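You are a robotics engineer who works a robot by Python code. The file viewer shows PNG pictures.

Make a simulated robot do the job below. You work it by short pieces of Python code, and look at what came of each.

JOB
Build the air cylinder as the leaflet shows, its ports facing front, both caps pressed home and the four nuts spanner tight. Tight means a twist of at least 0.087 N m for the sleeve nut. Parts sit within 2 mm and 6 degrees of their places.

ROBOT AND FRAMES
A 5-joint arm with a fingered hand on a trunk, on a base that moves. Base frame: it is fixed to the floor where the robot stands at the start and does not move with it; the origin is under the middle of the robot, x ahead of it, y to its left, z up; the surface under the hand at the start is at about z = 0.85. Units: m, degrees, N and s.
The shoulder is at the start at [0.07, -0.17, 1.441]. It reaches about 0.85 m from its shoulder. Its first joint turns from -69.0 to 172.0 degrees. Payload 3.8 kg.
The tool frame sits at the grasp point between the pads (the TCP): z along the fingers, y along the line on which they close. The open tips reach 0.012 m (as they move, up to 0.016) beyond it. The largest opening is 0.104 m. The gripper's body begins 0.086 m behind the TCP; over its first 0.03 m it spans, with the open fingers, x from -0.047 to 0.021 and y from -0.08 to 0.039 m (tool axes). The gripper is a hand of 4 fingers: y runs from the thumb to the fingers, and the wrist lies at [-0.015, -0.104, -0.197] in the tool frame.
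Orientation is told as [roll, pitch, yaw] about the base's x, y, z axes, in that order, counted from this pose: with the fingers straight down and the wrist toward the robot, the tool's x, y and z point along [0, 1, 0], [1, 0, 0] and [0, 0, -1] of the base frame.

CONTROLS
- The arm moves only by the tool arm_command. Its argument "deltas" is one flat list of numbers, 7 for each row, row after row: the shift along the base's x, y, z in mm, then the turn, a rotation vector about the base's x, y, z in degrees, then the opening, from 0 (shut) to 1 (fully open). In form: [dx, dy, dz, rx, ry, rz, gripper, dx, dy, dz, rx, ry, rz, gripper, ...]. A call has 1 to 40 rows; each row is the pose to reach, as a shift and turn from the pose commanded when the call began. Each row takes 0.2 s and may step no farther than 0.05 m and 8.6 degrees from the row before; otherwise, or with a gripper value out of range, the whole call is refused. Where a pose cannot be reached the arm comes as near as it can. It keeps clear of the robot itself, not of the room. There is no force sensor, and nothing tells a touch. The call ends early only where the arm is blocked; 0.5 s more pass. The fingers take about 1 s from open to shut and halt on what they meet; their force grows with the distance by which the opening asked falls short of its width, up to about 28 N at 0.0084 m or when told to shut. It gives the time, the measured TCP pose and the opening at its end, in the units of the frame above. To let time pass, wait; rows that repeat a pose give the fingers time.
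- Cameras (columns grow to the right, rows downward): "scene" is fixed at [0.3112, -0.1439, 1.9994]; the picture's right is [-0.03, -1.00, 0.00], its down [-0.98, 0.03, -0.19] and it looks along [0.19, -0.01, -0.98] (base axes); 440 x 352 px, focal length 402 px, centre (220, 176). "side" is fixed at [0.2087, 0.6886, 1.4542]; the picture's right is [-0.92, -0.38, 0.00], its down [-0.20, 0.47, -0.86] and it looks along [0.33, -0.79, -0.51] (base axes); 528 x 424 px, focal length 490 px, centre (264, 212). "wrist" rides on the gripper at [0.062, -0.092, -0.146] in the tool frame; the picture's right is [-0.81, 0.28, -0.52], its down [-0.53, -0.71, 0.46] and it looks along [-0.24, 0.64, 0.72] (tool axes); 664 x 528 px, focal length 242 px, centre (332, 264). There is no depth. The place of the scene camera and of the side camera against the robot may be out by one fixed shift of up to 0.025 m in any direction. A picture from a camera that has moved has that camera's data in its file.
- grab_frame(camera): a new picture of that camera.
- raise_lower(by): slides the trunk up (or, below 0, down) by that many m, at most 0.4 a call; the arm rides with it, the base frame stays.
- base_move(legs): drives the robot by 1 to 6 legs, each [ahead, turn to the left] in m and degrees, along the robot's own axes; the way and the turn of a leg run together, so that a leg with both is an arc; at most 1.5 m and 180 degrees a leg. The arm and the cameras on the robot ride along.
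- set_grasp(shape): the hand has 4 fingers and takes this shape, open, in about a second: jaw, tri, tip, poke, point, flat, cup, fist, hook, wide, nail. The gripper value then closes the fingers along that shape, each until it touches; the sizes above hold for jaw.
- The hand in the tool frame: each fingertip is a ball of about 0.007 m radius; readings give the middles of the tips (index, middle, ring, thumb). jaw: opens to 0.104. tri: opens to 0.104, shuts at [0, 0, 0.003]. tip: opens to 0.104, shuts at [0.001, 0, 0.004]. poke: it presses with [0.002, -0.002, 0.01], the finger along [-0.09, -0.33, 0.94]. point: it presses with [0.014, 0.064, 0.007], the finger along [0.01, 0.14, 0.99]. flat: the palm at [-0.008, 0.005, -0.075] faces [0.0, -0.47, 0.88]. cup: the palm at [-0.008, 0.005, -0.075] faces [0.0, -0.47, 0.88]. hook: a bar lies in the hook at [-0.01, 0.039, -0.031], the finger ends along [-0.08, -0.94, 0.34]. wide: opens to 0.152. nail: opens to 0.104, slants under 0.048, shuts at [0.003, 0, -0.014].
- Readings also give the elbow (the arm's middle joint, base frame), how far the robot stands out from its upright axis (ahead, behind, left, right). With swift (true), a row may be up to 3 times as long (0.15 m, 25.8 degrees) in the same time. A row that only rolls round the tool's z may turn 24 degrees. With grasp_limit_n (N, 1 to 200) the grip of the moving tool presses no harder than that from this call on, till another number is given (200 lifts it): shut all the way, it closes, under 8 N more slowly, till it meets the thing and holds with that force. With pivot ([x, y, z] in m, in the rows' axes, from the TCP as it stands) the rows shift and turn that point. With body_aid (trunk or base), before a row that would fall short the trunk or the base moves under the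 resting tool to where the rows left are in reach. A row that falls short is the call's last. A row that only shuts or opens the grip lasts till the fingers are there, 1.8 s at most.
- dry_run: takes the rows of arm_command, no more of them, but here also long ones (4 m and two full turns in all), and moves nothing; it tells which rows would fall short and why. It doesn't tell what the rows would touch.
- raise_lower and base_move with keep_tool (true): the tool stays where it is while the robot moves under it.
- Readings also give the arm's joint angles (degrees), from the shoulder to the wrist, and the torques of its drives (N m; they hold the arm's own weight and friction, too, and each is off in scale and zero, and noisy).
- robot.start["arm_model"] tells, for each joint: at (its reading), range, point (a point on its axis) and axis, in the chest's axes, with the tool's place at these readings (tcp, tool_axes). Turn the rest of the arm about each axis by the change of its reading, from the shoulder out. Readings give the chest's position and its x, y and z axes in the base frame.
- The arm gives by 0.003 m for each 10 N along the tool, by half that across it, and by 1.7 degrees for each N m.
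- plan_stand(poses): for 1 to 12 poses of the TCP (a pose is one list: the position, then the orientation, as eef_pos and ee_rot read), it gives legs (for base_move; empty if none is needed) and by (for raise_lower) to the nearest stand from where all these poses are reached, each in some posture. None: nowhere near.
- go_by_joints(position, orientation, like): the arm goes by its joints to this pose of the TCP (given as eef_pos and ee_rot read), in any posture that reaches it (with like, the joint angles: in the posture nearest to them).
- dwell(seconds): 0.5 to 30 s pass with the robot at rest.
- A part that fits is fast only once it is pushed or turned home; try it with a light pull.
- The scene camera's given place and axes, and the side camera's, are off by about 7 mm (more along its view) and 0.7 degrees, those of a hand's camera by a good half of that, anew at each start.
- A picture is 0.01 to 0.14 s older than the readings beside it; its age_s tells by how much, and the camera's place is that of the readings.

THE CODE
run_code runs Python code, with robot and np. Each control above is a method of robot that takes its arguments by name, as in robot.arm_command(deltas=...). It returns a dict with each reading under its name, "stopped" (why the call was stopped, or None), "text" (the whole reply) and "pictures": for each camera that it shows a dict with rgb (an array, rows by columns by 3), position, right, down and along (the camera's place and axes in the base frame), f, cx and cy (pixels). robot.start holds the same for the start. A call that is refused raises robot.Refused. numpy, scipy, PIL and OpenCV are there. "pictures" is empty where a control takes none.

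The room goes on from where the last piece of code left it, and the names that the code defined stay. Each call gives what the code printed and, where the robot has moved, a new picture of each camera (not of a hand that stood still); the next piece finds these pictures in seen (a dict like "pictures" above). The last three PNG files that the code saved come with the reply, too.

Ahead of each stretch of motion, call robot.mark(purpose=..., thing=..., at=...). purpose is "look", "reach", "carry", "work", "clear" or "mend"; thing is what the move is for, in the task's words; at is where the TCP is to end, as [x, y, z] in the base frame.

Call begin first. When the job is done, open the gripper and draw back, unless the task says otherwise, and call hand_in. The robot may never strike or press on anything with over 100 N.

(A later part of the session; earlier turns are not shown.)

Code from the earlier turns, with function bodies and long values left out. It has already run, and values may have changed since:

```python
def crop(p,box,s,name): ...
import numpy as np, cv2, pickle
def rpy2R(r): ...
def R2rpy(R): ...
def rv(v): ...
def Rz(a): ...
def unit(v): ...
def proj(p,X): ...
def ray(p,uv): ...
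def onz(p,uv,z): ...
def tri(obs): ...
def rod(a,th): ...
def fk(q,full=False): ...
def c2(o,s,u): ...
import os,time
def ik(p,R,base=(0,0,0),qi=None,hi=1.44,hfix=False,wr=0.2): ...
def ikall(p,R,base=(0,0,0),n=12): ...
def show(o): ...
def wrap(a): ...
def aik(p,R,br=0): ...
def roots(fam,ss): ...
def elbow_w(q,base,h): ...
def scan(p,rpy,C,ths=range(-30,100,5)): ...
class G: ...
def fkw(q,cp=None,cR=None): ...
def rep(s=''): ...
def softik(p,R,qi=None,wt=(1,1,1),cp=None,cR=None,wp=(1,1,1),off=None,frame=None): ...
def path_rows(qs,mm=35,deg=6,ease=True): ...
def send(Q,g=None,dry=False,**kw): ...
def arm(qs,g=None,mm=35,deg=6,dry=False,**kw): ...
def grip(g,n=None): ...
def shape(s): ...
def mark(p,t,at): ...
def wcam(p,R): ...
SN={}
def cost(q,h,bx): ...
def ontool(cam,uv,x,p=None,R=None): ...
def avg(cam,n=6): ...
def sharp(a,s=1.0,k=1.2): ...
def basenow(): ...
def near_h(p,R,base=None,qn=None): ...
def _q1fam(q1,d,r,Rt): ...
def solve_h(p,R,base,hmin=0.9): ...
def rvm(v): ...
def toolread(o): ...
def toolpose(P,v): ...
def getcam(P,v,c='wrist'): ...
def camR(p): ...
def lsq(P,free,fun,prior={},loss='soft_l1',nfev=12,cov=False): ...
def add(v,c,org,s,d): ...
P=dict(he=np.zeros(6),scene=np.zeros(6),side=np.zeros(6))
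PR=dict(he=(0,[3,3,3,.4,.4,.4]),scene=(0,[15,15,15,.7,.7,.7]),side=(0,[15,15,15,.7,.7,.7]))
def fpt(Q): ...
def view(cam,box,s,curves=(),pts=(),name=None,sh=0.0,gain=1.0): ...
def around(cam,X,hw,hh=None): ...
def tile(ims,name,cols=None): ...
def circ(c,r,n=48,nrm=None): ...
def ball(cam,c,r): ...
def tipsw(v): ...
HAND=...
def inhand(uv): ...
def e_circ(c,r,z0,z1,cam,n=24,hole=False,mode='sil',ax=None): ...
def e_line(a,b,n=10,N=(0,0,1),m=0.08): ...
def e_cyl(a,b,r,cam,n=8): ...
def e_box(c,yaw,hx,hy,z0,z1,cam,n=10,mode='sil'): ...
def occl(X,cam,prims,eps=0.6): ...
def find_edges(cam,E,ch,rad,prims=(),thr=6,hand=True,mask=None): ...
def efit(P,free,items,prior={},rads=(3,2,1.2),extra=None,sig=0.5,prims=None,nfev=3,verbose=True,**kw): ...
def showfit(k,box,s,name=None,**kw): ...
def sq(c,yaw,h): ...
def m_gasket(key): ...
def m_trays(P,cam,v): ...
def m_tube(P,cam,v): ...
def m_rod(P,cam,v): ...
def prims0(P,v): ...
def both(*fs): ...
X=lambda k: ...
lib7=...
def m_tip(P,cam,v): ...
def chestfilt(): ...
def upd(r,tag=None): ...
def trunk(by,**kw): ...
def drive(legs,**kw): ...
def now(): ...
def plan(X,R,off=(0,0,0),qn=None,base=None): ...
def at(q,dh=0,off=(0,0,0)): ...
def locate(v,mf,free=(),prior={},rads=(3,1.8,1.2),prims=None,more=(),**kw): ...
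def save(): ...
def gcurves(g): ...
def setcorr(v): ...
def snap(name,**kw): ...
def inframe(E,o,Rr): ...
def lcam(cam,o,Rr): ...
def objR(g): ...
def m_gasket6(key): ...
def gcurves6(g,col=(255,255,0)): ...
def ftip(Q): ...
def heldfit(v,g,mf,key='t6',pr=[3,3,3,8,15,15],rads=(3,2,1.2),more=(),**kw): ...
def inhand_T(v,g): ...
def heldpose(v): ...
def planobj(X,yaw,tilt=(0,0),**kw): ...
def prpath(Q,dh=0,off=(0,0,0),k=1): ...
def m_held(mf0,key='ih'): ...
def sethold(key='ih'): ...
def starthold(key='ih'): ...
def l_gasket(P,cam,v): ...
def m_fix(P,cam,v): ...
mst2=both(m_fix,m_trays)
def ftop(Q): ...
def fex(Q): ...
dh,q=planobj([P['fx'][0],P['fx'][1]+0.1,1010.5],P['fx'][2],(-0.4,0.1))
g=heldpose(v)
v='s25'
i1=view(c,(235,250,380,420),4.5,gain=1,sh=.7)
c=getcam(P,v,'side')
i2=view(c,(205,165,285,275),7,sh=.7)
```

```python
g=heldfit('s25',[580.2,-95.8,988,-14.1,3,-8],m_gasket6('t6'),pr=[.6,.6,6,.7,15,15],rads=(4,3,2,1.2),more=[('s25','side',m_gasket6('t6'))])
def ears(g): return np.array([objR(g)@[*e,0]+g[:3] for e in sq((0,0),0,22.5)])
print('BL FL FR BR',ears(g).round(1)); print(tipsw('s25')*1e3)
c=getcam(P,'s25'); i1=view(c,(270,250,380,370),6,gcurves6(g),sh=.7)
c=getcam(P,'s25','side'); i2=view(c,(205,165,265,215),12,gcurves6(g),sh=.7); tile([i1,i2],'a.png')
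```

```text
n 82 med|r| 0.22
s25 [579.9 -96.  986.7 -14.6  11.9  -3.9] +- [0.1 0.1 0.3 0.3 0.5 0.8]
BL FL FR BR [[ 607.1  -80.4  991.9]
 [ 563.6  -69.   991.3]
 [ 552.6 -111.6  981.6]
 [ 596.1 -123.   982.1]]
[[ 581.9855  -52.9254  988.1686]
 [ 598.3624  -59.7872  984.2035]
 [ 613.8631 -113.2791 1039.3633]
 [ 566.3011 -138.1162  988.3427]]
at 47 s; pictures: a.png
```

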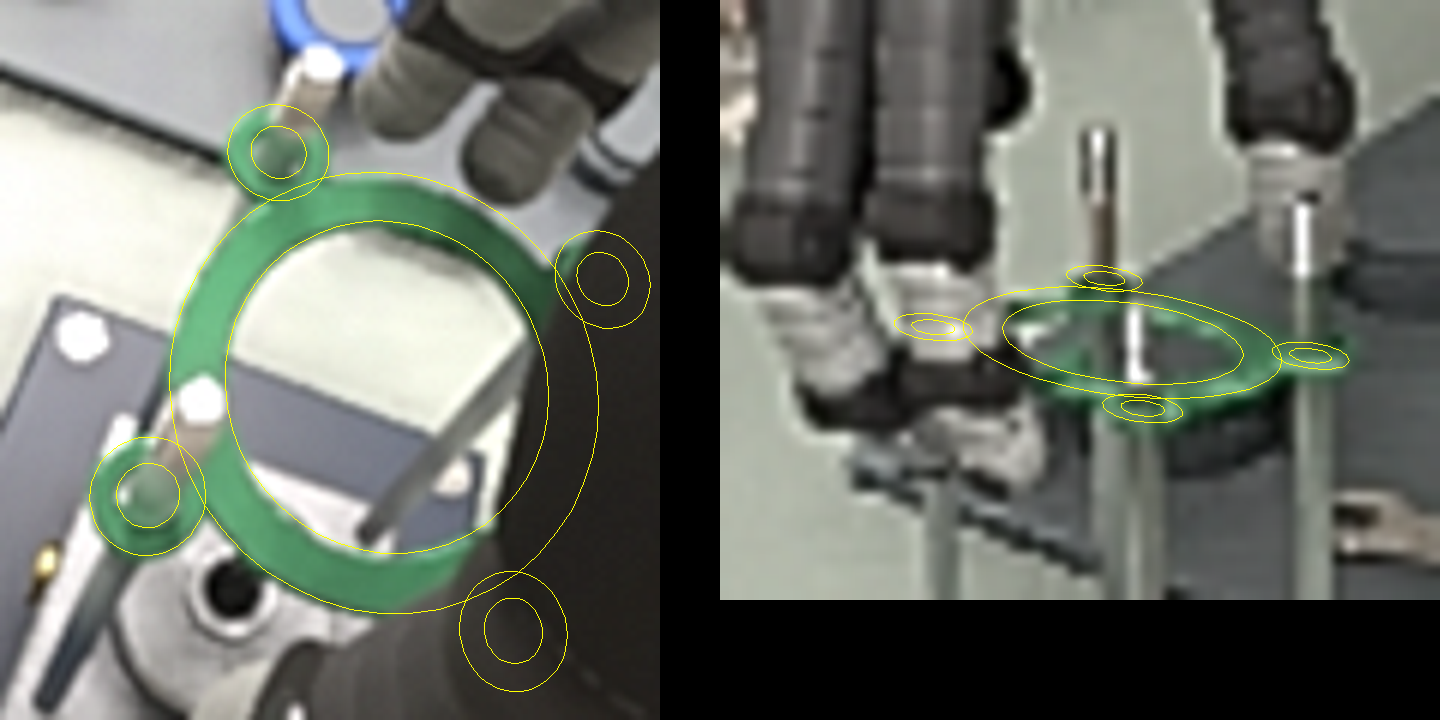

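```python
mark('mend','green gasket',G.p)
trunk(0.018); grip(0.34); rep(); print(G.tips); snap('s26')
trunk(-0.018); rep(); o=snap('s27')
v='s27'; locate(v,mst2)
c=getcam(P,v); i1=view(c,(235,250,380,420),4.5,gain=1,sh=.7)
c=getcam(P,v,'side'); i2=view(c,(205,165,285,275),7,sh=.7); tile([i1,i2],'a.png')
```

```text
t49.3 p [ 0.5802 -0.0963  1.0084] rpy [14.2  1.5 73.5] w0.0359 h1.3421 base [ 0.1083 -0.0036 24.1   ] | meas-model mm [ 0.5  0.8 -0.4] deg [ 0.  -0.  -0.2]
[[ 0.0089  0.0251  0.0038]
 [-0.0091  0.0242  0.0038]
 [-0.0246 -0.0068 -0.0551]
 [ 0.0001 -0.0249  0.0027]]
 t50.1 p [ 0.581  -0.0962  0.9885] rpy [14.2  1.5 73.3] w0.0360 h1.3241 base [ 0.1083 -0.0036 24.1   ] | meas-model mm [ 1.3  0.9 -2.3] deg [ 0.  -0.  -0.4]
n 148 med|r| 0.14
s27 [-1.11 -1.13  0.66 -0.03  0.    0.07] +- [0.1  0.13 0.23 0.04 0.05 0.03]
at 50 s; pictures: scene, wrist, side, a.png
```

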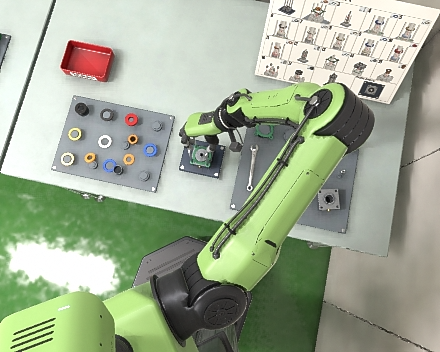

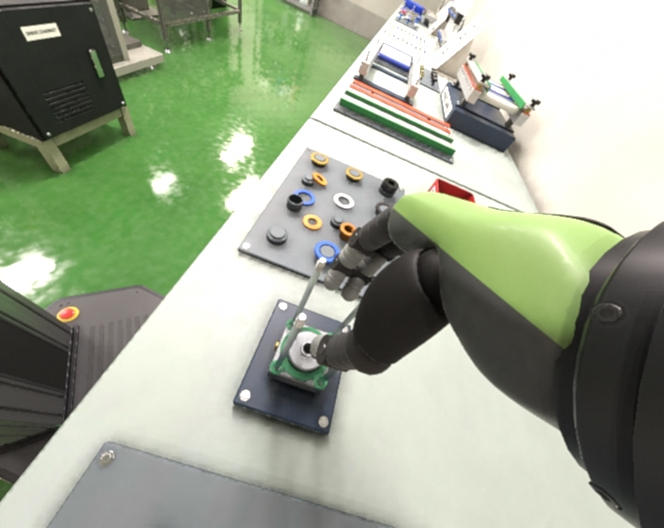

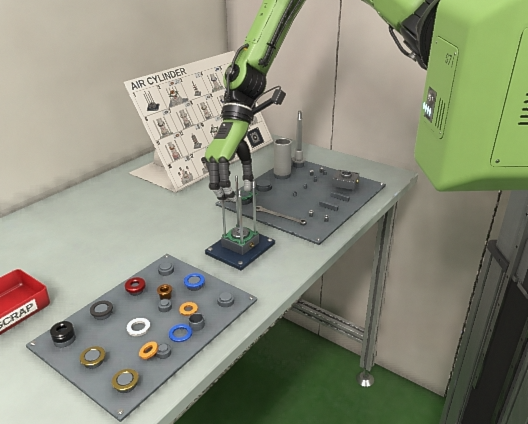

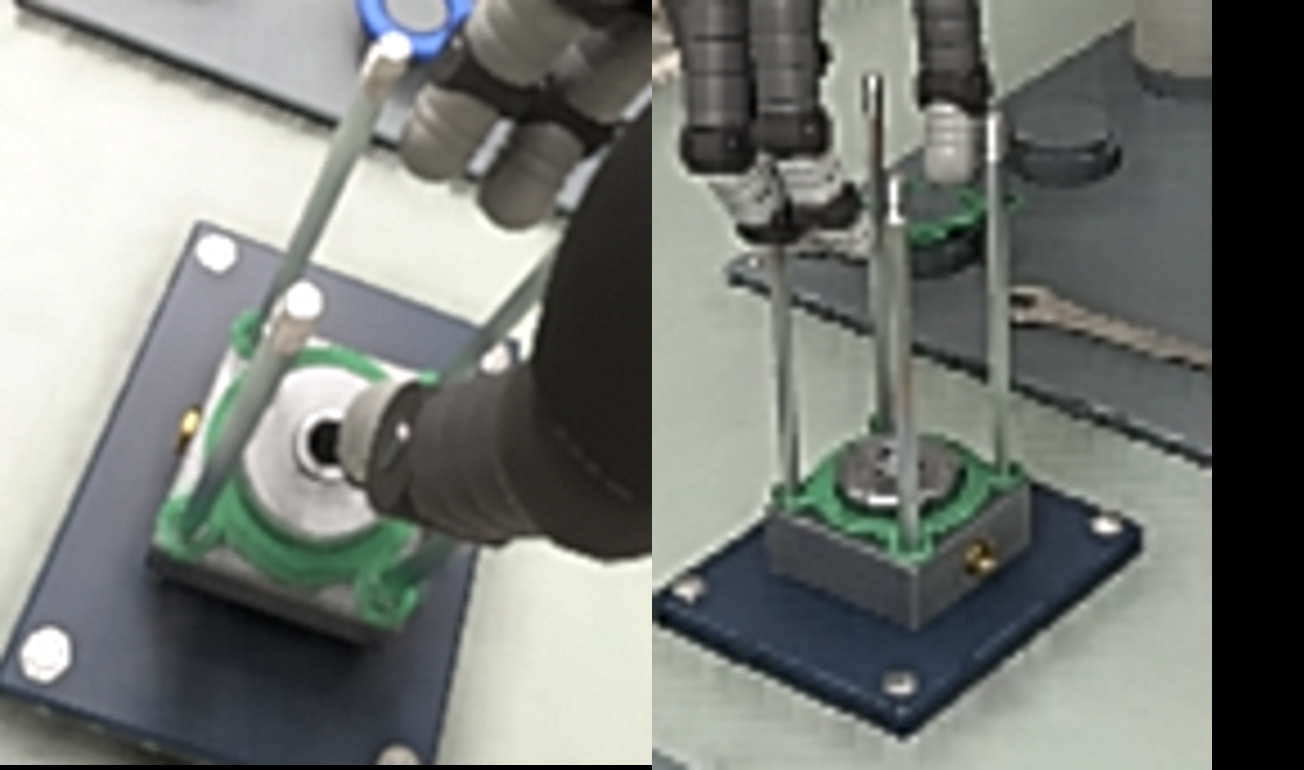

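```python
g=heldfit('s27',[580.2,-95.8,887,-14.1,0,0],m_gasket6('t6'),pr=[.6,.6,6,.7,15,15],rads=(3,2,1.2),more=[('s27','side',m_gasket6('t6'))]); print(ears(g)[:,2])
lib13=r'''
def l_ring(dk,ch,inner='sil'):
    def f(P,cam,v):
        Ro,Ri,t=P[dk]; o=[(e_circ((0,0),Ro,-t,0,cam,32),ch)]
        if inner: o.append((e_circ((0,0),Ri,-t,0,cam,20,True,inner),ch))
        return o
    return f
def m_obj(key,lf):
    def f(P,cam,v):
        g=P[key]; o=np.array(g[:3]); Rr=objR(g) if len(g)==6 else (rvm(np.array([g[3],g[4],0.])) if len(g)==5 else np.eye(3))
        return [(inframe(E,o,Rr),ch) for E,ch in lf(P,lcam(cam,o,Rr),v)]
    return f
def rcurves(g,d,col=(255,255,0)):
    o=np.array(g[:3]); Rr=objR(g) if len(g)==6 else (rvm(np.array([g[3],g[4],0.])) if len(g)==5 else np.eye(3))
    return [((c@Rr.T+o)*1e-3,col) for c in (circ([0,0,0],d[0]),circ([0,0,0],d[1]),circ([0,0,-d[2]],d[0]))]
'''
exec(lib13); open('lib13.py','w').write(lib13)
RG=dict(orgT=([581,118.5,861.5],[16,7.5,4],'orange','sil'),orgL=([589,231,865,-20,-15],[16,7.5,4],'orange','sil'),blueT=([564,175,861.5,0,0],[19,12,4],'blue','sil'),blueP=([605,56,872],[19,12,4],'blue','far'),white=([638,191.5,862],[19,12,4],'lum','sil'),brassA=([661,279,870],[19,12,2],'yellow','far'),brassB=([587,296,870],[19,12,2],'yellow','far'),dark=([718,185,872],[19,12,4],'dark','far'),red=([699,111.5,876],[18,8,7],'red','far'))
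ims=[]
for k,(g,d,ch,inn) in RG.items():
    P['r_'+k]=np.array(g,float);P['d_'+k]=np.array(d,float); mf=m_obj('r_'+k,l_ring('d_'+k,ch,inn))
    sd=efit(P,['r_'+k,'d_'+k],[('s0','scene',mf),('s0','side',mf)]+[(v,'wrist',mf) for v in ('s5','s6','s15','s20','s21','s27')],prior={'d_'+k:(np.array(d,float),[2,2,1.5])},rads=(3,2,1.2),prims=prims0,verbose=False)
    print(k,P['r_'+k].round(1),P['d_'+k].round(1),sd['r_'+k].round(1))
    c=getcam(P,'s0','side'); ims.append(view(c,around(c,P['r_'+k][:3]*1e-3,18,15),9,rcurves(P['r_'+k],P['d_'+k]),sh=.7))
tile(ims,'a.png',3)
ims=[]
for v in ('s6','s7','s20','s21'):
    c=getcam(P,v); ims.append(view(c,around(c,np.r_[P['fx'][:2],895]*1e-3,26),12,[(circ(np.r_[P['fx'][:2],z]*1e-3,r*1e-3),col) for r,z,col in ((18.5,894.6,(255,0,0)),(7,897,(0,255,0)),(4.5,897,(0,255,255)))],sh=.7,gain=0.7))
tile(ims,'b.png',2)
```

```text
n 86 med|r| 0.17
s27 [579.9 -96.3 890.3 -13.9  -3.   -2.1] +- [0.1 0.1 0.3 0.3 0.9 0.7]
[890.4779 888.3122 890.1786 892.3443]
orgT [582.3 120.3 863.7] [16.   7.6  1.4] [0.1 0.1 0.2]
orgL [591.8 233.  866.2 -29.1  13.8] [13.5  5.8  4.9] [0.2 0.2 0.2 0.9 0.9]
blueT [565.1 177.3 863.6   0.   -0. ] [18.9 12.4  1.6] [0.1 0.1 0.2 0.5 0.7]
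blueP [605.9  56.4 873.5] [19.  12.5  1.6] [0.1 0.1 0.1]
white [638.6 192.1 864.9] [19.7 11.5  1.5] [0.1 0.1 0.2]
brassA [662.5 279.7 871.9] [18.6 12.6  2.6] [0.1 0.1 0.2]
brassB [586.7 298.7 871.7] [19.1 12.4  2.1] [0.1 0.1 0.2]
dark [719.2 185.8 872.1] [19.3 11.   3.4] [0.2 0.2 0.2]
red [700.4 111.2 877.6] [17.9  8.6  8.7] [0.2 0.2 0.2]
at 50 s; pictures: a.png, b.png
```

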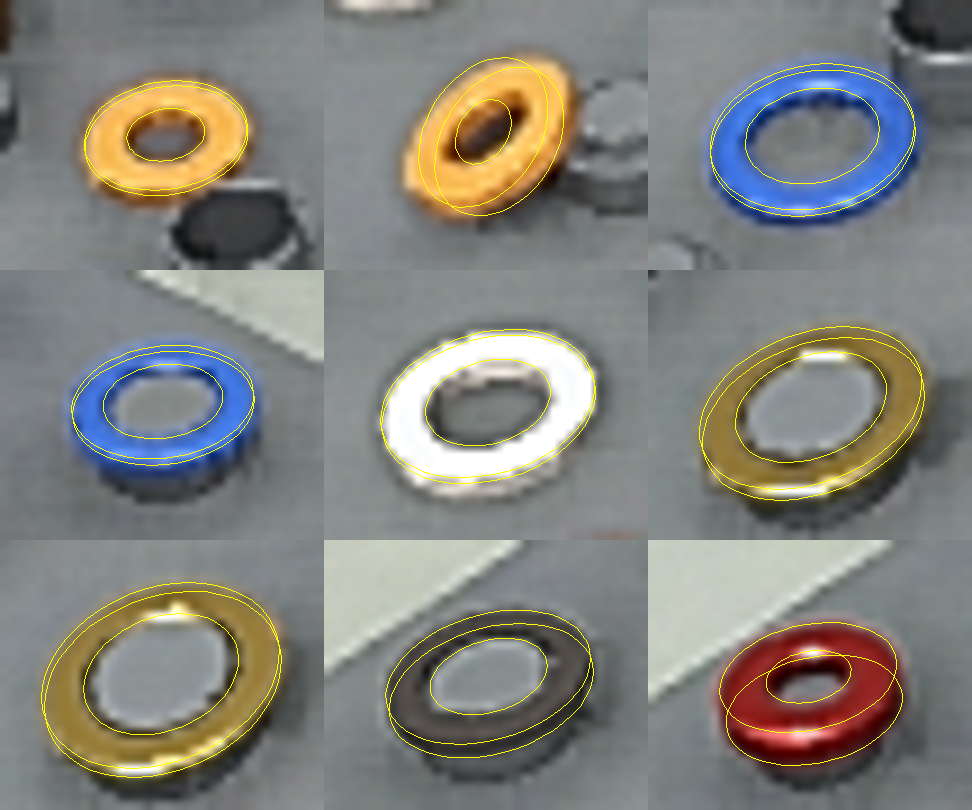

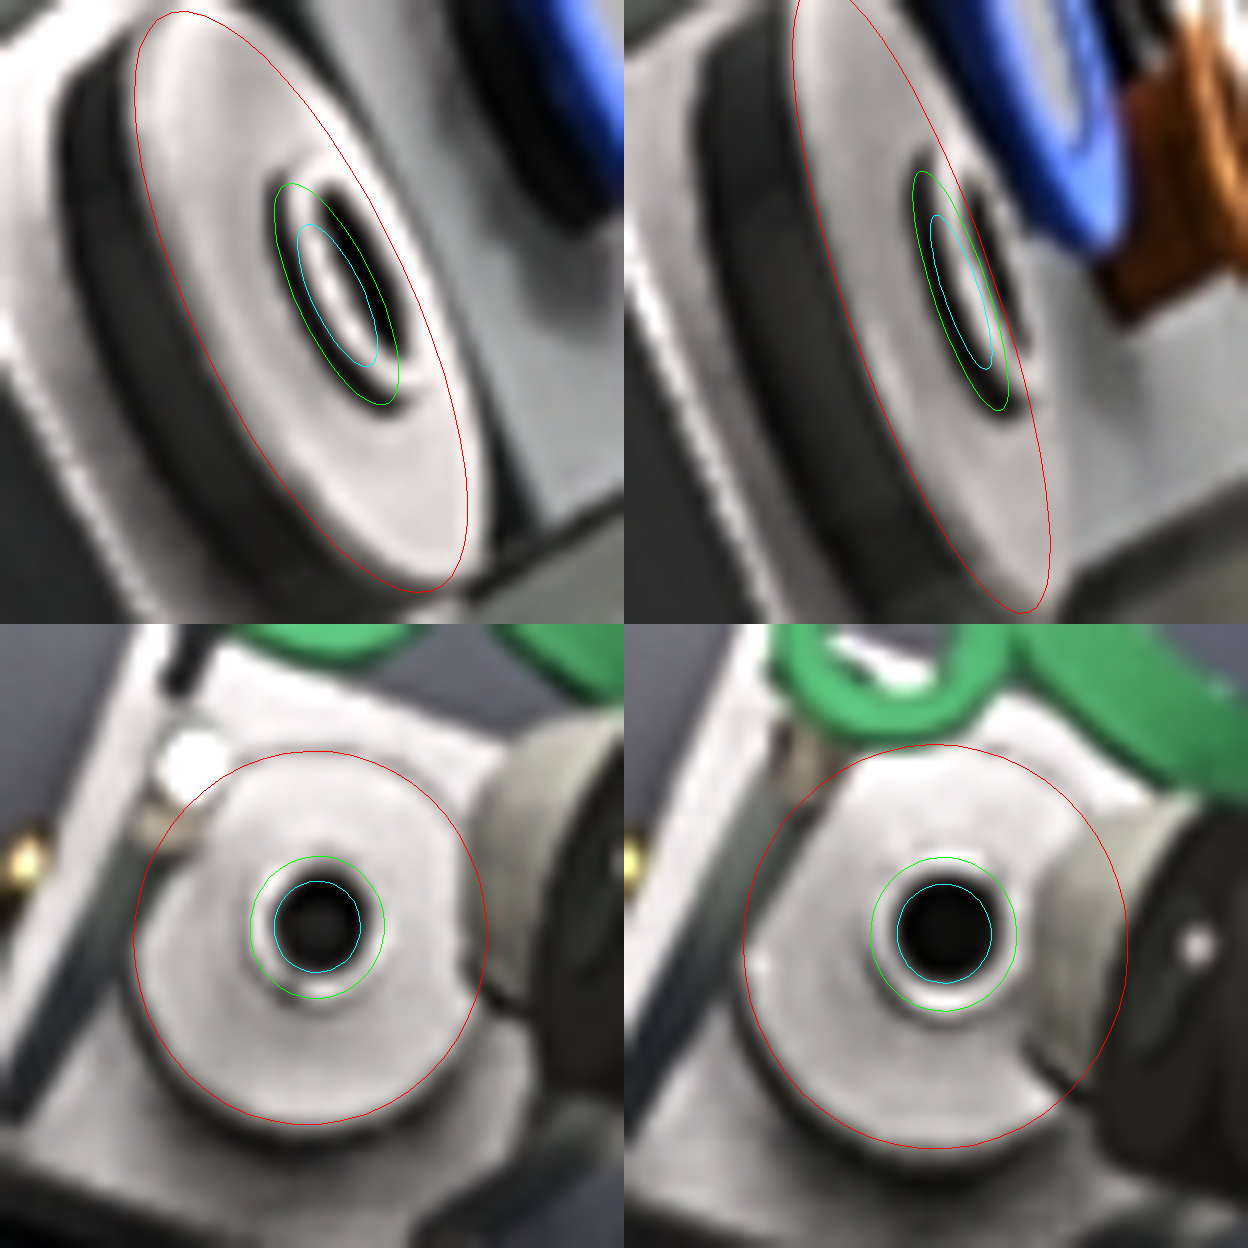

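```python
def tgrid(v,x,ys=range(-60,61,10),zs=range(-80,11,10)):
    p,R=toolpose(P,v); cs=[]
    for y in ys: cs.append((p+np.array([[x,y,zs[0]],[x,y,zs[-1]]])@R.T*1e-3,(255,0,0) if y==0 else (0,255,255) if y%20==0 else (0,120,255)))
    for z in zs: cs.append((p+np.array([[x,ys[0],z],[x,ys[-1],z]])@R.T*1e-3,(255,0,0) if z==0 else (255,255,0) if z%20==0 else (160,160,0)))
    return cs
c=getcam(P,'s27'); i1=view(c,(305,205,455,385),5,tgrid('s27',9,range(0,61,10)),sh=.7,gain=1.5)
i2=view(c,(305,225,455,405),5,tgrid('s27',0,range(-60,1,10)),sh=.7,gain=1.7); tile([i1,i2],'a.png')
c=getcam(P,'s3','side'); i1=view(c,(280,25,350,95),11,tgrid('s3',3),sh=.7,gain=1.3)
c=getcam(P,'s2','side'); i2=view(c,around(c,SN['s2']['p']+[0,0,.03],35),11,[],sh=.7,gain=1.3); tile([i1,i2],'b.png')
```

```text
at 50 s; pictures: a.png, b.png
```

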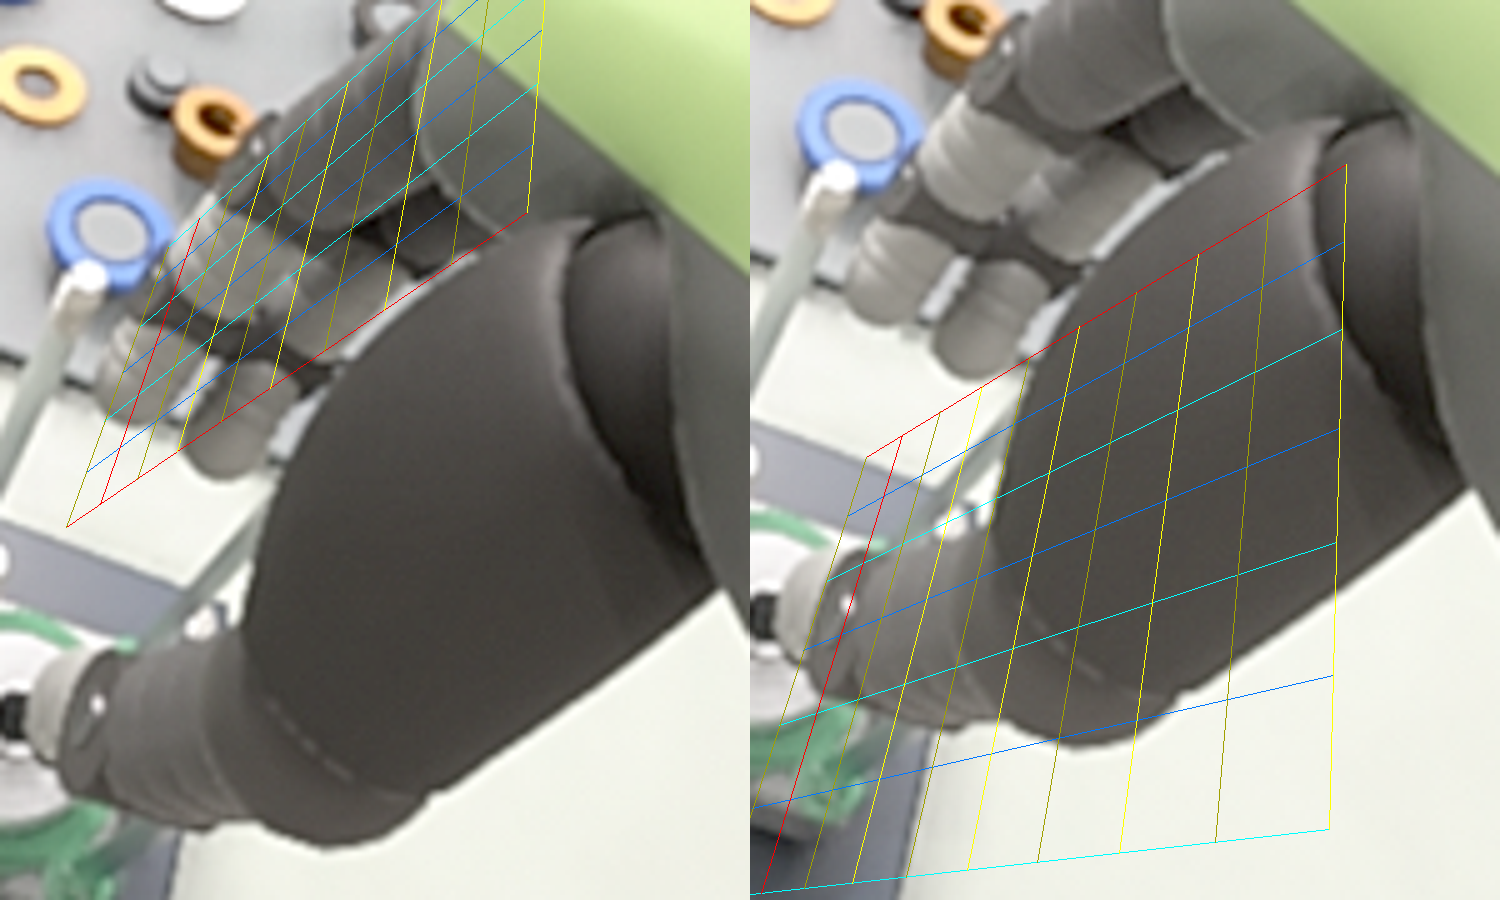

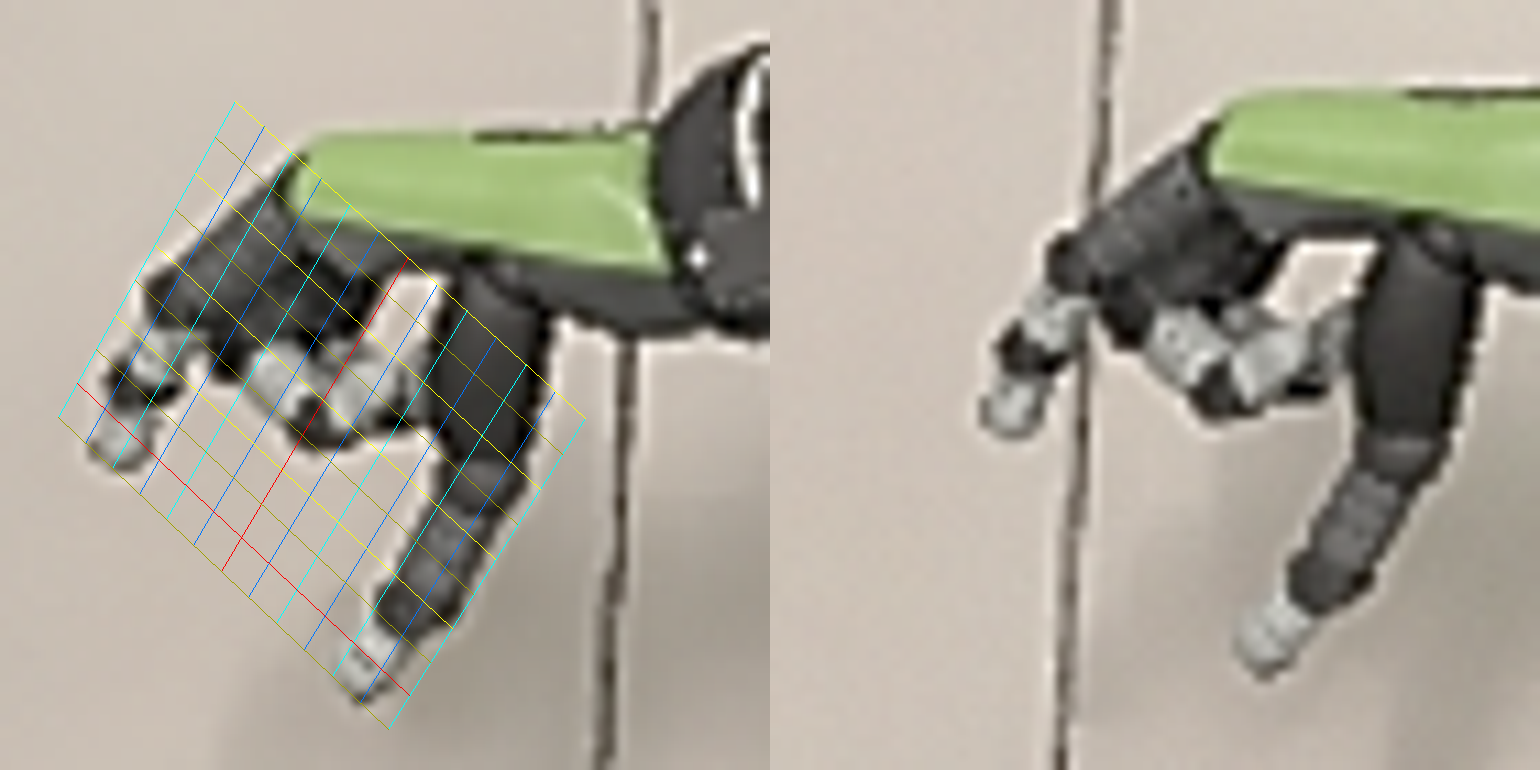

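```python
P['d_org']=np.array([16,8.2,4.]); mf=m_obj('r_orgL',l_ring('d_org','orange'))
P['r_orgL']=np.array([591,232.5,868.5,-12,24.])
sd=efit(P,['r_orgL'],[('s0','scene',mf),('s0','side',mf)]+[(v,'wrist',mf) for v in ('s15','s20','s21','s27')],rads=(2.5,2,1.2),prims=prims0); print(P['r_orgL'],sd)
ims=[]
for v,cn in (('s0','side'),('s0','scene'),('s21','wrist'),('s27','wrist')):
    c=getcam(P,v,cn); ims.append(view(c,around(c,P['r_orgL'][:3]*1e-3,16,16),11,rcurves(P['r_orgL'],P['d_org']),sh=.7))
tile(ims,'a.png',4)
g=P['r_orgL']; ya=np.degrees(np.arctan2(g[4],g[3])); print('axis yaw',ya,'tilt',np.hypot(g[3],g[4]))
C=G.cp[:2]
for ln in (0,10,-10): print(ln,scan((0.591,0.2325,0.870),(ln,0,ya),C,range(30,100,5)))
for r in ((-28,0,76),(-28,0,121),(-28,0,166),(0,0,76)): print(r,scan((0.58,-0.096,1.02),r,C,range(10,70,5)))
```

```text
n 302 med|r| 0.30
[590.3536 234.8193 869.5908 -10.3609  20.4931] {'r_orgL': array([0.1364, 0.1637, 0.1455, 0.5114, 0.6158])}
axis yaw 116.82018029235726 tilt 22.963339523215673
0 55:1.06 60:1.17 65:1.23 70:1.27 75:1.30 80:1.33 85:1.36 90:1.38 95:1.40
10 60:1.14 65:1.20 70:1.25 75:1.29 80:1.31 85:1.34 90:1.36 95:1.38
-10 55:1.11 60:1.19 65:1.24 70:1.28 75:1.31 80:1.35 85:1.37 90:1.40 95:1.43
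(-28, 0, 76) 15:1.23 20:1.30 25:1.35 30:1.41 35:1.46
(-28, 0, 121) 15:1.23/1.06 20:1.33/0.94 25:1.38 30:1.42 35:1.46 40:1.48
(-28, 0, 166) 20:1.26/1.09 25:1.35/0.98 30:1.40/0.92
(0, 0, 76) 15:1.22/1.04 20:1.32 25:1.38 30:1.42 35:1.46 40:1.49
at 50 s; pictures: a.png
```

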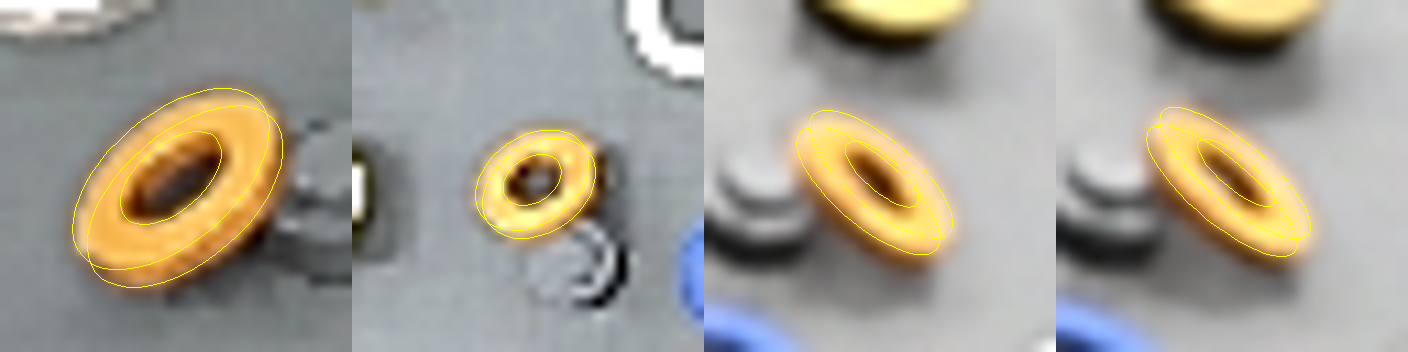

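```python
lib14=r'''
def turnto(th,ahead=0.0):
    drive([[ahead,th-basenow()[2]]]); G.dp=np.zeros(3); G.dR=np.eye(3)
'''
exec(lib14); open('lib14.py','w').write(lib14)
mark('clear','green gasket',G.p+[0,0,.06]); trunk(0.06)
mark('reach','orange bumper',(0.590,0.234,0.87)); shape('tip'); turnto(76); rep()
dh,q=plan([0.5898,0.2344,0.8675],rpy2R([0,0,117]),[0,-0.0007,0.0035]); print(dh,q); prpath(path_rows([q]),k=2)
assert dh<-0.05
arm(q,0.46); rep(); print(G.tips); o=snap('s28')
```

```text
t55.2 p [0.4772 0.3084 1.0506] rpy [ 14.2   1.5 125.4] w0.1034 h1.3841 base [ 0.1116 -0.0002 76.2   ] | meas-model mm [ 0.8  0.2 -0.2] deg [ 0.   0.  -0.2]
-0.07465640166767074 [-57.1535  97.3866  99.8116  13.6263  63.3492]
[ 486.  306. 1043.] [ 13.   1. 125.]
[ 528.  290. 1006.] [  8.  -1. 122.]
[568. 259. 968.] [  3.  -1. 119.]
[589. 235. 946.] [  0.  -0. 117.]
 t57.0 p [0.5903 0.2358 0.9453] rpy [  0.    0.2 116.5] w0.0496 h1.3841 base [ 0.1116 -0.0002 76.1   ] | meas-model mm [ 0.9  0.8 -0.4] deg [-0.2 -0.1 -0.5]
[[-0.0006  0.0306  0.004 ]
 [-0.0098 -0.0036 -0.0475]
 [-0.0246 -0.0068 -0.0551]
 [ 0.0007 -0.0321  0.0031]]
at 57 s; pictures: scene, wrist, side
```

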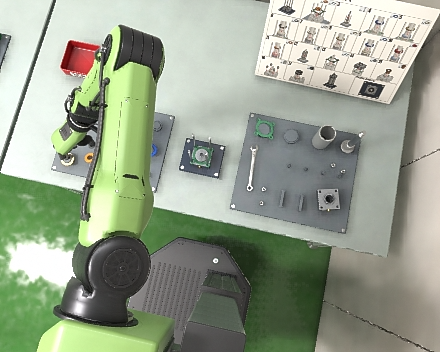

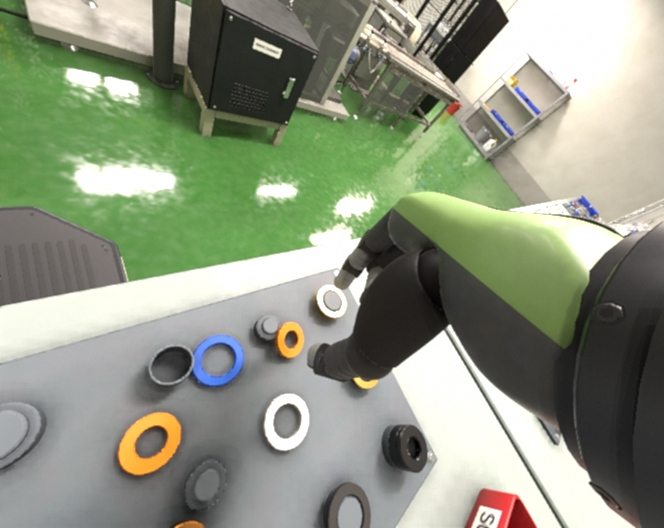

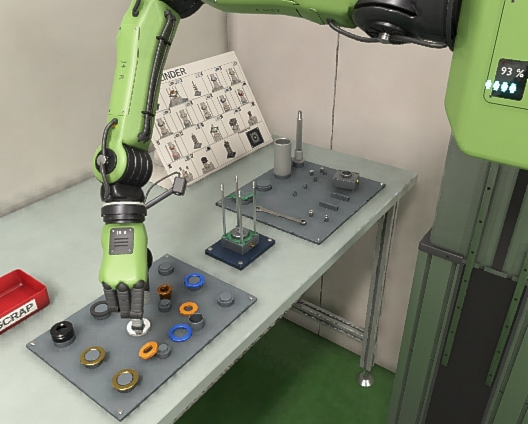

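```python
RD=dict(orgT='d_org',orgL='d_org',blueT='d_blue',blueP='d_blue',white='d_white',brassA='d_brass',brassB='d_brass',dark='d_dark',red='d_red')
P['d_blue']=np.array([19,12.5,4.]);P['d_brass']=np.array([19,12.5,2.]);P['d_white']=np.array([19,12.5,5.]);P['d_dark']=np.array([19,12.5,4.]);P['d_red']=np.array([18,8.5,8.])
P['r_blueT']=P['r_blueT'][:3].copy()
MR={k:m_obj('r_'+k,l_ring(RD[k],RG[k][2],RG[k][3])) for k in RD}
G.left=set(RD)
def m_left(P,cam,v): return sum([MR[k](P,cam,v) for k in sorted(SN[v].get('left',RD))],[])
mL=both(m_trays,m_left)
P['v_s28']=np.zeros(6);PR['v_s28']=(0,[.5,.5,.5,.09,.09,.09])
free=['v_s28','lt']+['r_'+k for k in RD]+sorted(set(RD.values()))
it=[('s28','wrist',mL),('s0','scene',mL),('s0','side',mL)]+[(v,'wrist',mL) for v in ('s15','s20','s27')]
t=time.time(); sd=efit(P,free,it,prior=dict(PR,**{k:(P[k].copy(),[1,1,1.5]) for k in set(RD.values())}),rads=(3,2,1.2),prims=prims0,nfev=2,sig=.7); print(time.time()-t)
for k in free: print(k,P[k].round(2))
c=getcam(P,'s28'); view(c,(100,270,440,528),4,sum([rcurves(P['r_'+k],P[RD[k]]) for k in RD],[]),sh=.7,name='a.png')
```

```text
n 2552 med|r| 0.15
12.541093349456787
v_s28 [-0.22 -1.32 -0.56 -0.01  0.    0.06]
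lt [636.47 167.5  -14.17 119.71 159.54]
r_orgT [582.27 120.46 864.25]
r_orgL [590.39 234.37 868.94  -8.23  19.25]
r_blueT [565.15 177.41 863.96]
r_blueP [605.73  56.48 873.87]
r_white [638.63 192.07 865.2 ]
r_brassA [662.32 279.75 871.83]
r_brassB [586.83 298.67 871.7 ]
r_dark [719.45 185.97 872.29]
r_red [700.42 111.52 878.03]
d_blue [18.74 12.67  2.08]
d_brass [19.2  12.43  1.88]
d_dark [19.44 10.99  3.45]
d_org [15.65  8.29  2.31]
d_red [17.63  8.51  3.21]
d_white [19.25 12.2   2.11]
at 57 s; pictures: a.png
```

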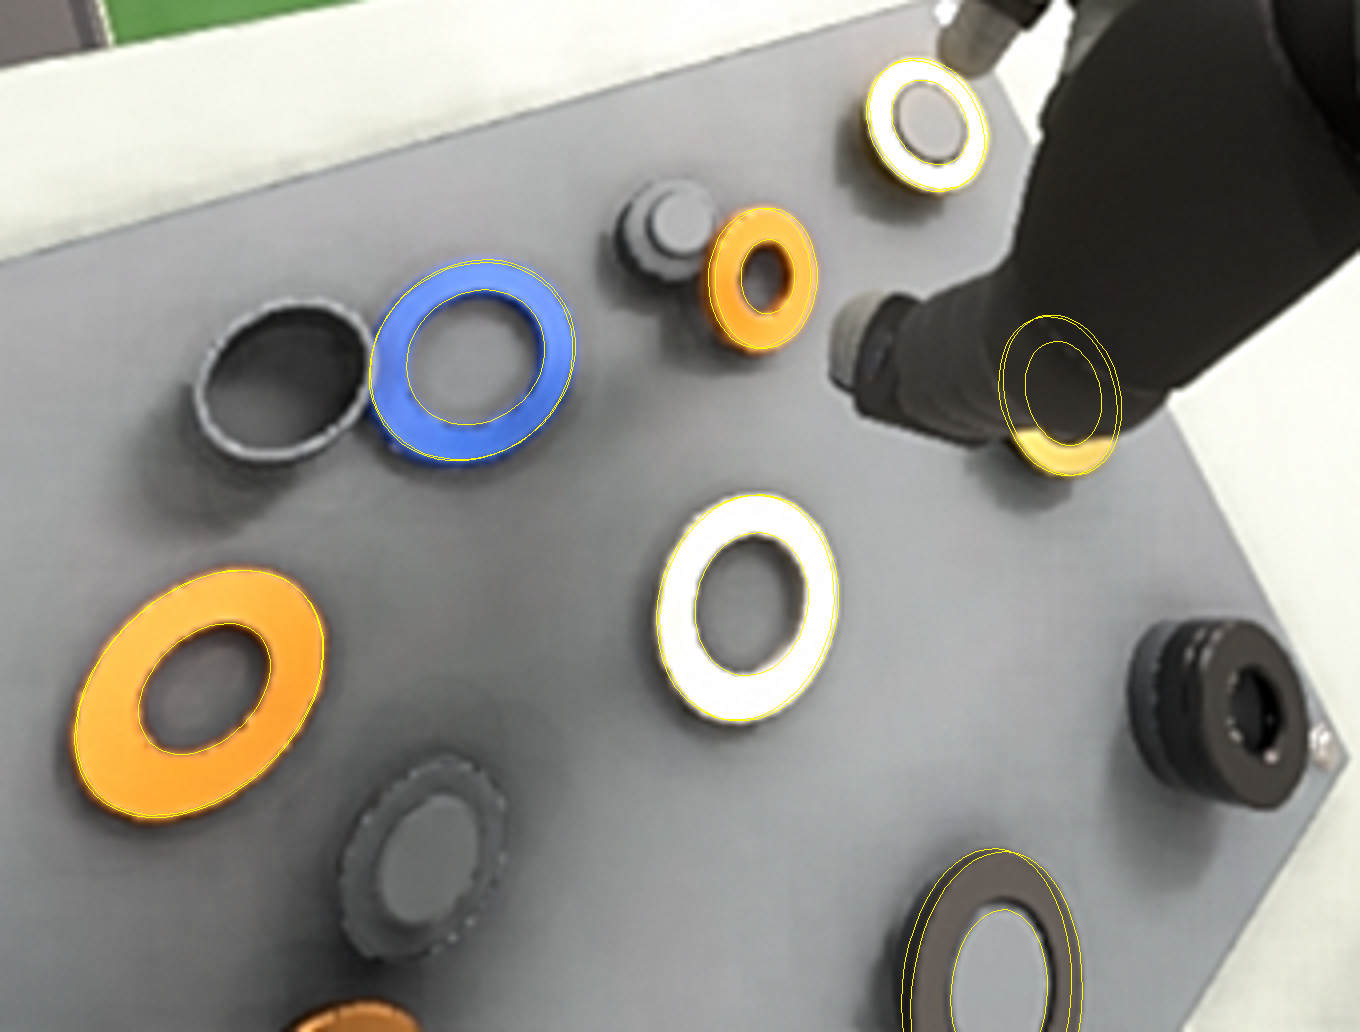

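```python
setcorr('s28'); P['d_org']=np.array([15.7,8.3,3.0])
g=P['r_orgL']; nrm=rvm(np.array([g[3],g[4],0]))[:,2]; cen=g[:3]-2.5*nrm; ya=np.degrees(np.arctan2(g[4],g[3])); print(cen,ya)
dh,q=plan(cen*1e-3+[0,0,0.0001],rpy2R([0,0,114.5]),[0,-0.0005,0.0035]); print(dh,q-G.q)
assert -0.085<dh<-0.065
send(np.array([q])); trunk(dh); rep(); snap('s29')
grip(0.23,2); rep(); print(G.tips); o=snap('s30')
def m_leftx(*ex): return lambda P,cam,v: m_trays(P,cam,v)+sum([MR[k](P,cam,v) for k in sorted(G.left) if k not in ex],[])
ims=[]
for v in ('s29','s30'):
    locate(v,m_leftx('orgL')); g=heldfit(v,P['r_orgL'],m_obj('t5',l_ring('d_org','orange')),'t5',[2,2,2,15,15],hand=False); print(tipsw(v)[[0,3]].ravel())
    c=getcam(P,v); T=tipsw(v); ims.append(view(c,(285,255,375,375),7,[ball(c,t,.0067) for t in T[[0,3]]]+rcurves(g,P['d_org']),gain=1.3,sh=.7))
tile(ims,'a.png')
```

```text
corr mm [ 0.37  0.3  -0.2 ] deg [-0.15 -0.11 -0.42]
[589.5683 234.0183 866.6074] 113.15256238015179
-0.07344514579499029 [ 0.3093 -1.0753  0.6104 -1.5802  0.7929]
 t59.1 p [0.5892 0.2349 0.8699] rpy [ -0.2  -0.2 114.6] w0.0480 h1.3107 base [ 0.1116 -0.0002 76.1   ] | meas-model mm [ 0.2  0.7 -0.5] deg [ 0.1 -0.2 -0.3]
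 t59.8 p [0.5894 0.2349 0.8698] rpy [ -0.2  -0.4 114.6] w0.0326 h1.3107 base [ 0.1116 -0.0002 76.1   ] | meas-model mm [ 0.3  0.5 -0.6] deg [ 0.3 -0.1 -0.3]
[[ 0.      0.0225  0.0044]
 [-0.0086 -0.0032 -0.0485]
 [-0.0255 -0.0066 -0.0568]
 [ 0.0003 -0.0225  0.0038]]
n 198 med|r| 0.34
s29 [0.34 0.02 0.39 0.03 0.08 0.  ] +- [0.05 0.03 0.1  0.07 0.05 0.03]
n 43 med|r| 0.33
s29 [590.4 235.9 867.6 -12.5  18.6] +- [0.2 0.7 0.9 0.8 0.8]
[0.577  0.2629 0.8663 0.6019 0.2054 0.8669]
n 196 med|r| 0.32
s30 [ 0.27 -0.36  0.55  0.03  0.03 -0.03] +- [0.05 0.03 0.1  0.07 0.05 0.03]
n 44 med|r| 0.34
s30 [589.8 233.7 869.1  -5.9  19.7] +- [0.1 0.9 1.1 0.8 0.9]
[0.5799 0.255  0.8661 0.5984 0.214  0.8664]
at 60 s; pictures: scene, wrist, side, a.png
```

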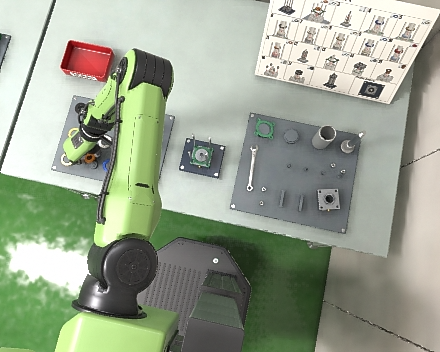

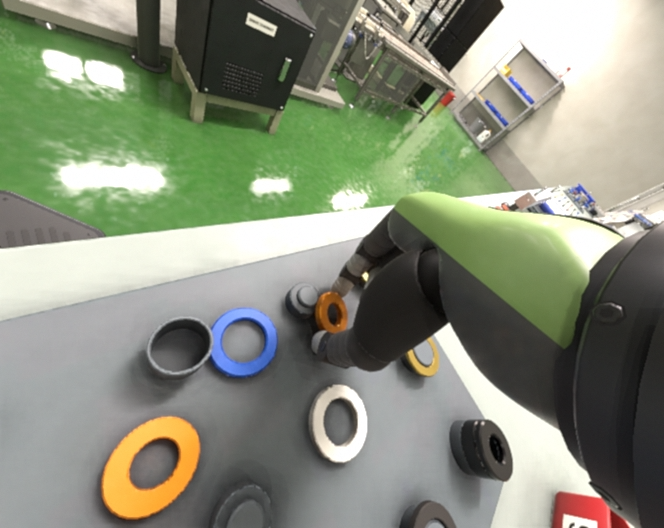

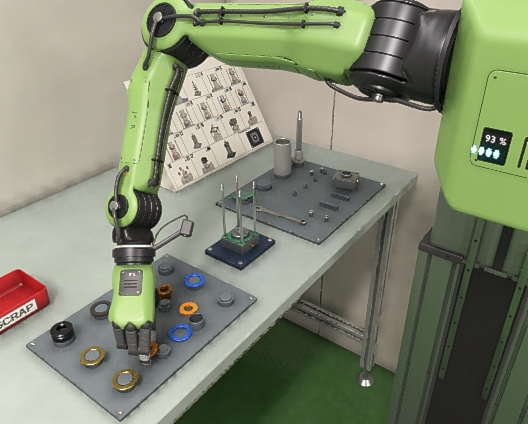

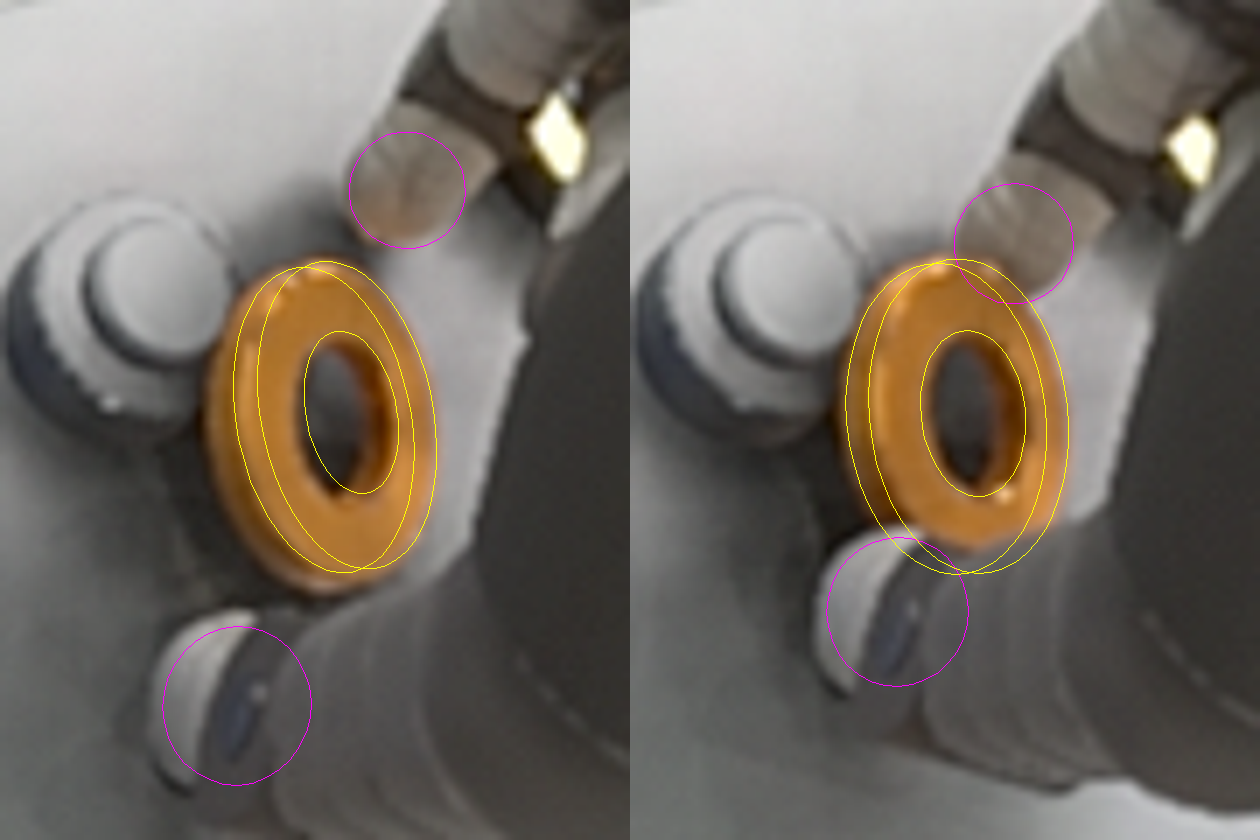

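```python
lib7=lib7.replace("dp=(prof[:,4:]-prof[:,:-4]); ss=s[2:-2]","""if ch is not None and ch.startswith('n_'):
        ch=ch[2:]; pg=255*(np.maximum(prof,0)/255)**(1/G.gam); prof=pg/(pg.sum(2,keepdims=True)+60)*400
    dp=(prof[:,4:]-prof[:,:-4]); ss=s[2:-2]""")
exec(lib7[:lib7.index('def m_fix')]); open('lib7.py','w').write(lib7)
lib15=r'''
def l_ring(dk,ch,inner='sil'):
    """ring about its mid-plane centre"""
    def f(P,cam,v):
        Ro,Ri,t=P[dk]; o=[(e_circ((0,0),Ro,-t/2,t/2,cam,32),ch)]
        if inner: o.append((e_circ((0,0),Ri,-t/2,t/2,cam,20,True,inner),ch))
        return o
    return f
def rcurves(g,d,col=(255,255,0)):
    o=np.array(g[:3]); Rr=objR(g) if len(g)==6 else (rvm(np.array([g[3],g[4],0.])) if len(g)==5 else np.eye(3)); h=d[2]/2
    return [((c@Rr.T+o)*1e-3,col) for c in (circ([0,0,h],d[0]),circ([0,0,h],d[1]),circ([0,0,-h],d[0]))]
HAND0=HAND.copy()
def handmask(v):
    """hand outline for the view's own opening"""
    global HAND
    o=SN[v]; c=getcam(P,v); T=tipsw(v); a,b=proj(c,T[0]),proj(c,T[3])
    return np.array([(362,225),(396,196),(410,188),(450,190),(520,205),(580,210),(664,222),(664,528),(575,528),(555,430),(490,400),(452,335),(392,384),b+(30,24),b+(-13,16),b+(-16,-6),b+(-4,-15),b+(20,-19),(352,b[1]-24),(355,300),(362,280),a+(8,4),a+(2,8),a+(-8,4),a+(-9,-6)],np.float32)
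_getcam0=globals().get('_getcam0',getcam)
_fe0=find_edges
def find_edges(cam,E,ch,rad,prims=(),**kw):
    global HAND
    if cam['kind']=='wrist':
        o=SN[cam['v']]
        if 'mask' not in o: o['mask']=handmask(cam['v'])
        HAND=o['mask']
    return _fe0(cam,E,ch,rad,prims,**kw)
def getcam(P,v,c='wrist'):
    d=_getcam0(P,v,c); d['v']=v; return d
'''
exec(lib15); open('lib15.py','w').write(lib15)
mark('carry','orange bumper',(0.580,-0.096,1.0))
trunk(0.02); rep(); print(G.tips); snap('s31')
CHN=dict(orgT='n_orange',orgL='n_orange',blueT='n_blue',blueP='n_blue',white='lum',brassA='n_yellow',brassB='n_yellow',dark='dark',red='n_red')
TH=dict(d_org=4.,d_blue=4.,d_brass=2.5,d_white=4.,d_dark=3.5,d_red=6.)
for k in RD: P['r_'+k][2]-=TH[RD[k]]/2
for k in TH: P[k][2]=TH[k]
MR={k:m_obj('r_'+k,l_ring(RD[k],CHN[k],RG[k][3])) for k in RD}
for v in ('s30','s31'): SN[v]['left']=set(RD)-{'orgL'}
P['v_s31']=np.zeros(6);PR['v_s31']=(0,[.5,.5,.5,.09,.09,.09])
free=['v_s28','v_s29','v_s31','lt','zt','zT']+['r_'+k for k in RD]+sorted(TH)
it=[('s28','wrist',mL),('s29','wrist',mL),('s31','wrist',mL),('s0','scene',mL),('s0','side',mL)]+[(v,'wrist',mL) for v in ('s5','s15','s20','s27')]
sd=efit(P,free,it,prior=dict(PR,**{k:(P[k].copy(),[1,1,1.5]) for k in TH}),rads=(2.5,1.8,1.2),prims=prims0,nfev=2,sig=.7)
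for k in free: print(k,np.round(P[k],2),end='; ')
v='s31'; mo=m_obj('t5',l_ring('d_org','n_orange')); g=heldfit(v,P['r_orgL']+[0,1,20,0,0],mo,'t5',[2,2,2,25,25],more=[(v,'side',mo)]); print(tipsw(v)[[0,3]].ravel())
c=getcam(P,v); T=tipsw(v); view(c,(285,255,375,375),7,[ball(c,t,.0067) for t in T[[0,3]]]+rcurves(g,P['d_org']),gain=1.3,sh=.7,name='a.png')
```

```text
t60.8 p [0.5895 0.2354 0.8897] rpy [ -0.2  -0.4 114.6] w0.0315 h1.3307 base [ 0.1116 -0.0002 76.1   ] | meas-model mm [ 0.2  1.1 -0.7] deg [ 0.3 -0.1 -0.3]
[[ 0.0002  0.0211  0.0036]
 [-0.0088 -0.0029 -0.0506]
 [-0.0261 -0.0061 -0.0593]
 [ 0.0003 -0.0225  0.0038]]
n 3277 med|r| 0.22
v_s28 [-0.27 -1.28 -0.57  0.03  0.    0.02]; v_s29 [ 0.29  0.09  0.4  -0.01  0.08 -0.02]; v_s31 [-0.14 -0.86 -0.08 -0.02 -0.02 -0.07]; lt [636.39 167.53 -14.19 119.76 159.71]; zt 857.08; zT 851.72; r_orgT [582.24 120.48 862.31]; r_orgL [589.73 233.97 866.64 -11.08  21.9 ]; r_blueT [565.27 177.16 861.63]; r_blueP [606.29  56.39 871.17]; r_white [638.7  192.09 864.04]; r_brassA [662.39 279.8  868.71]; r_brassB [586.57 298.64 868.89]; r_dark [719.36 185.96 870.64]; r_red [700.3  111.71 873.46]; d_blue [19.41 12.24  3.6 ]; d_brass [19.19 10.66  4.58]; d_dark [19.5  10.82  3.07]; d_org [16.08  7.77  5.27]; d_red [17.57  8.16  5.51]; d_white [19.08 12.38  1.64]; n 40 med|r| 0.42
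s31 [590.6 236.2 884.5 -12.3  19.8] +- [0.2 0.2 0.3 0.8 1.7]
[0.5803 0.2539 0.8863 0.5983 0.2142 0.8859]
at 61 s; pictures: scene, wrist, side, a.png
```

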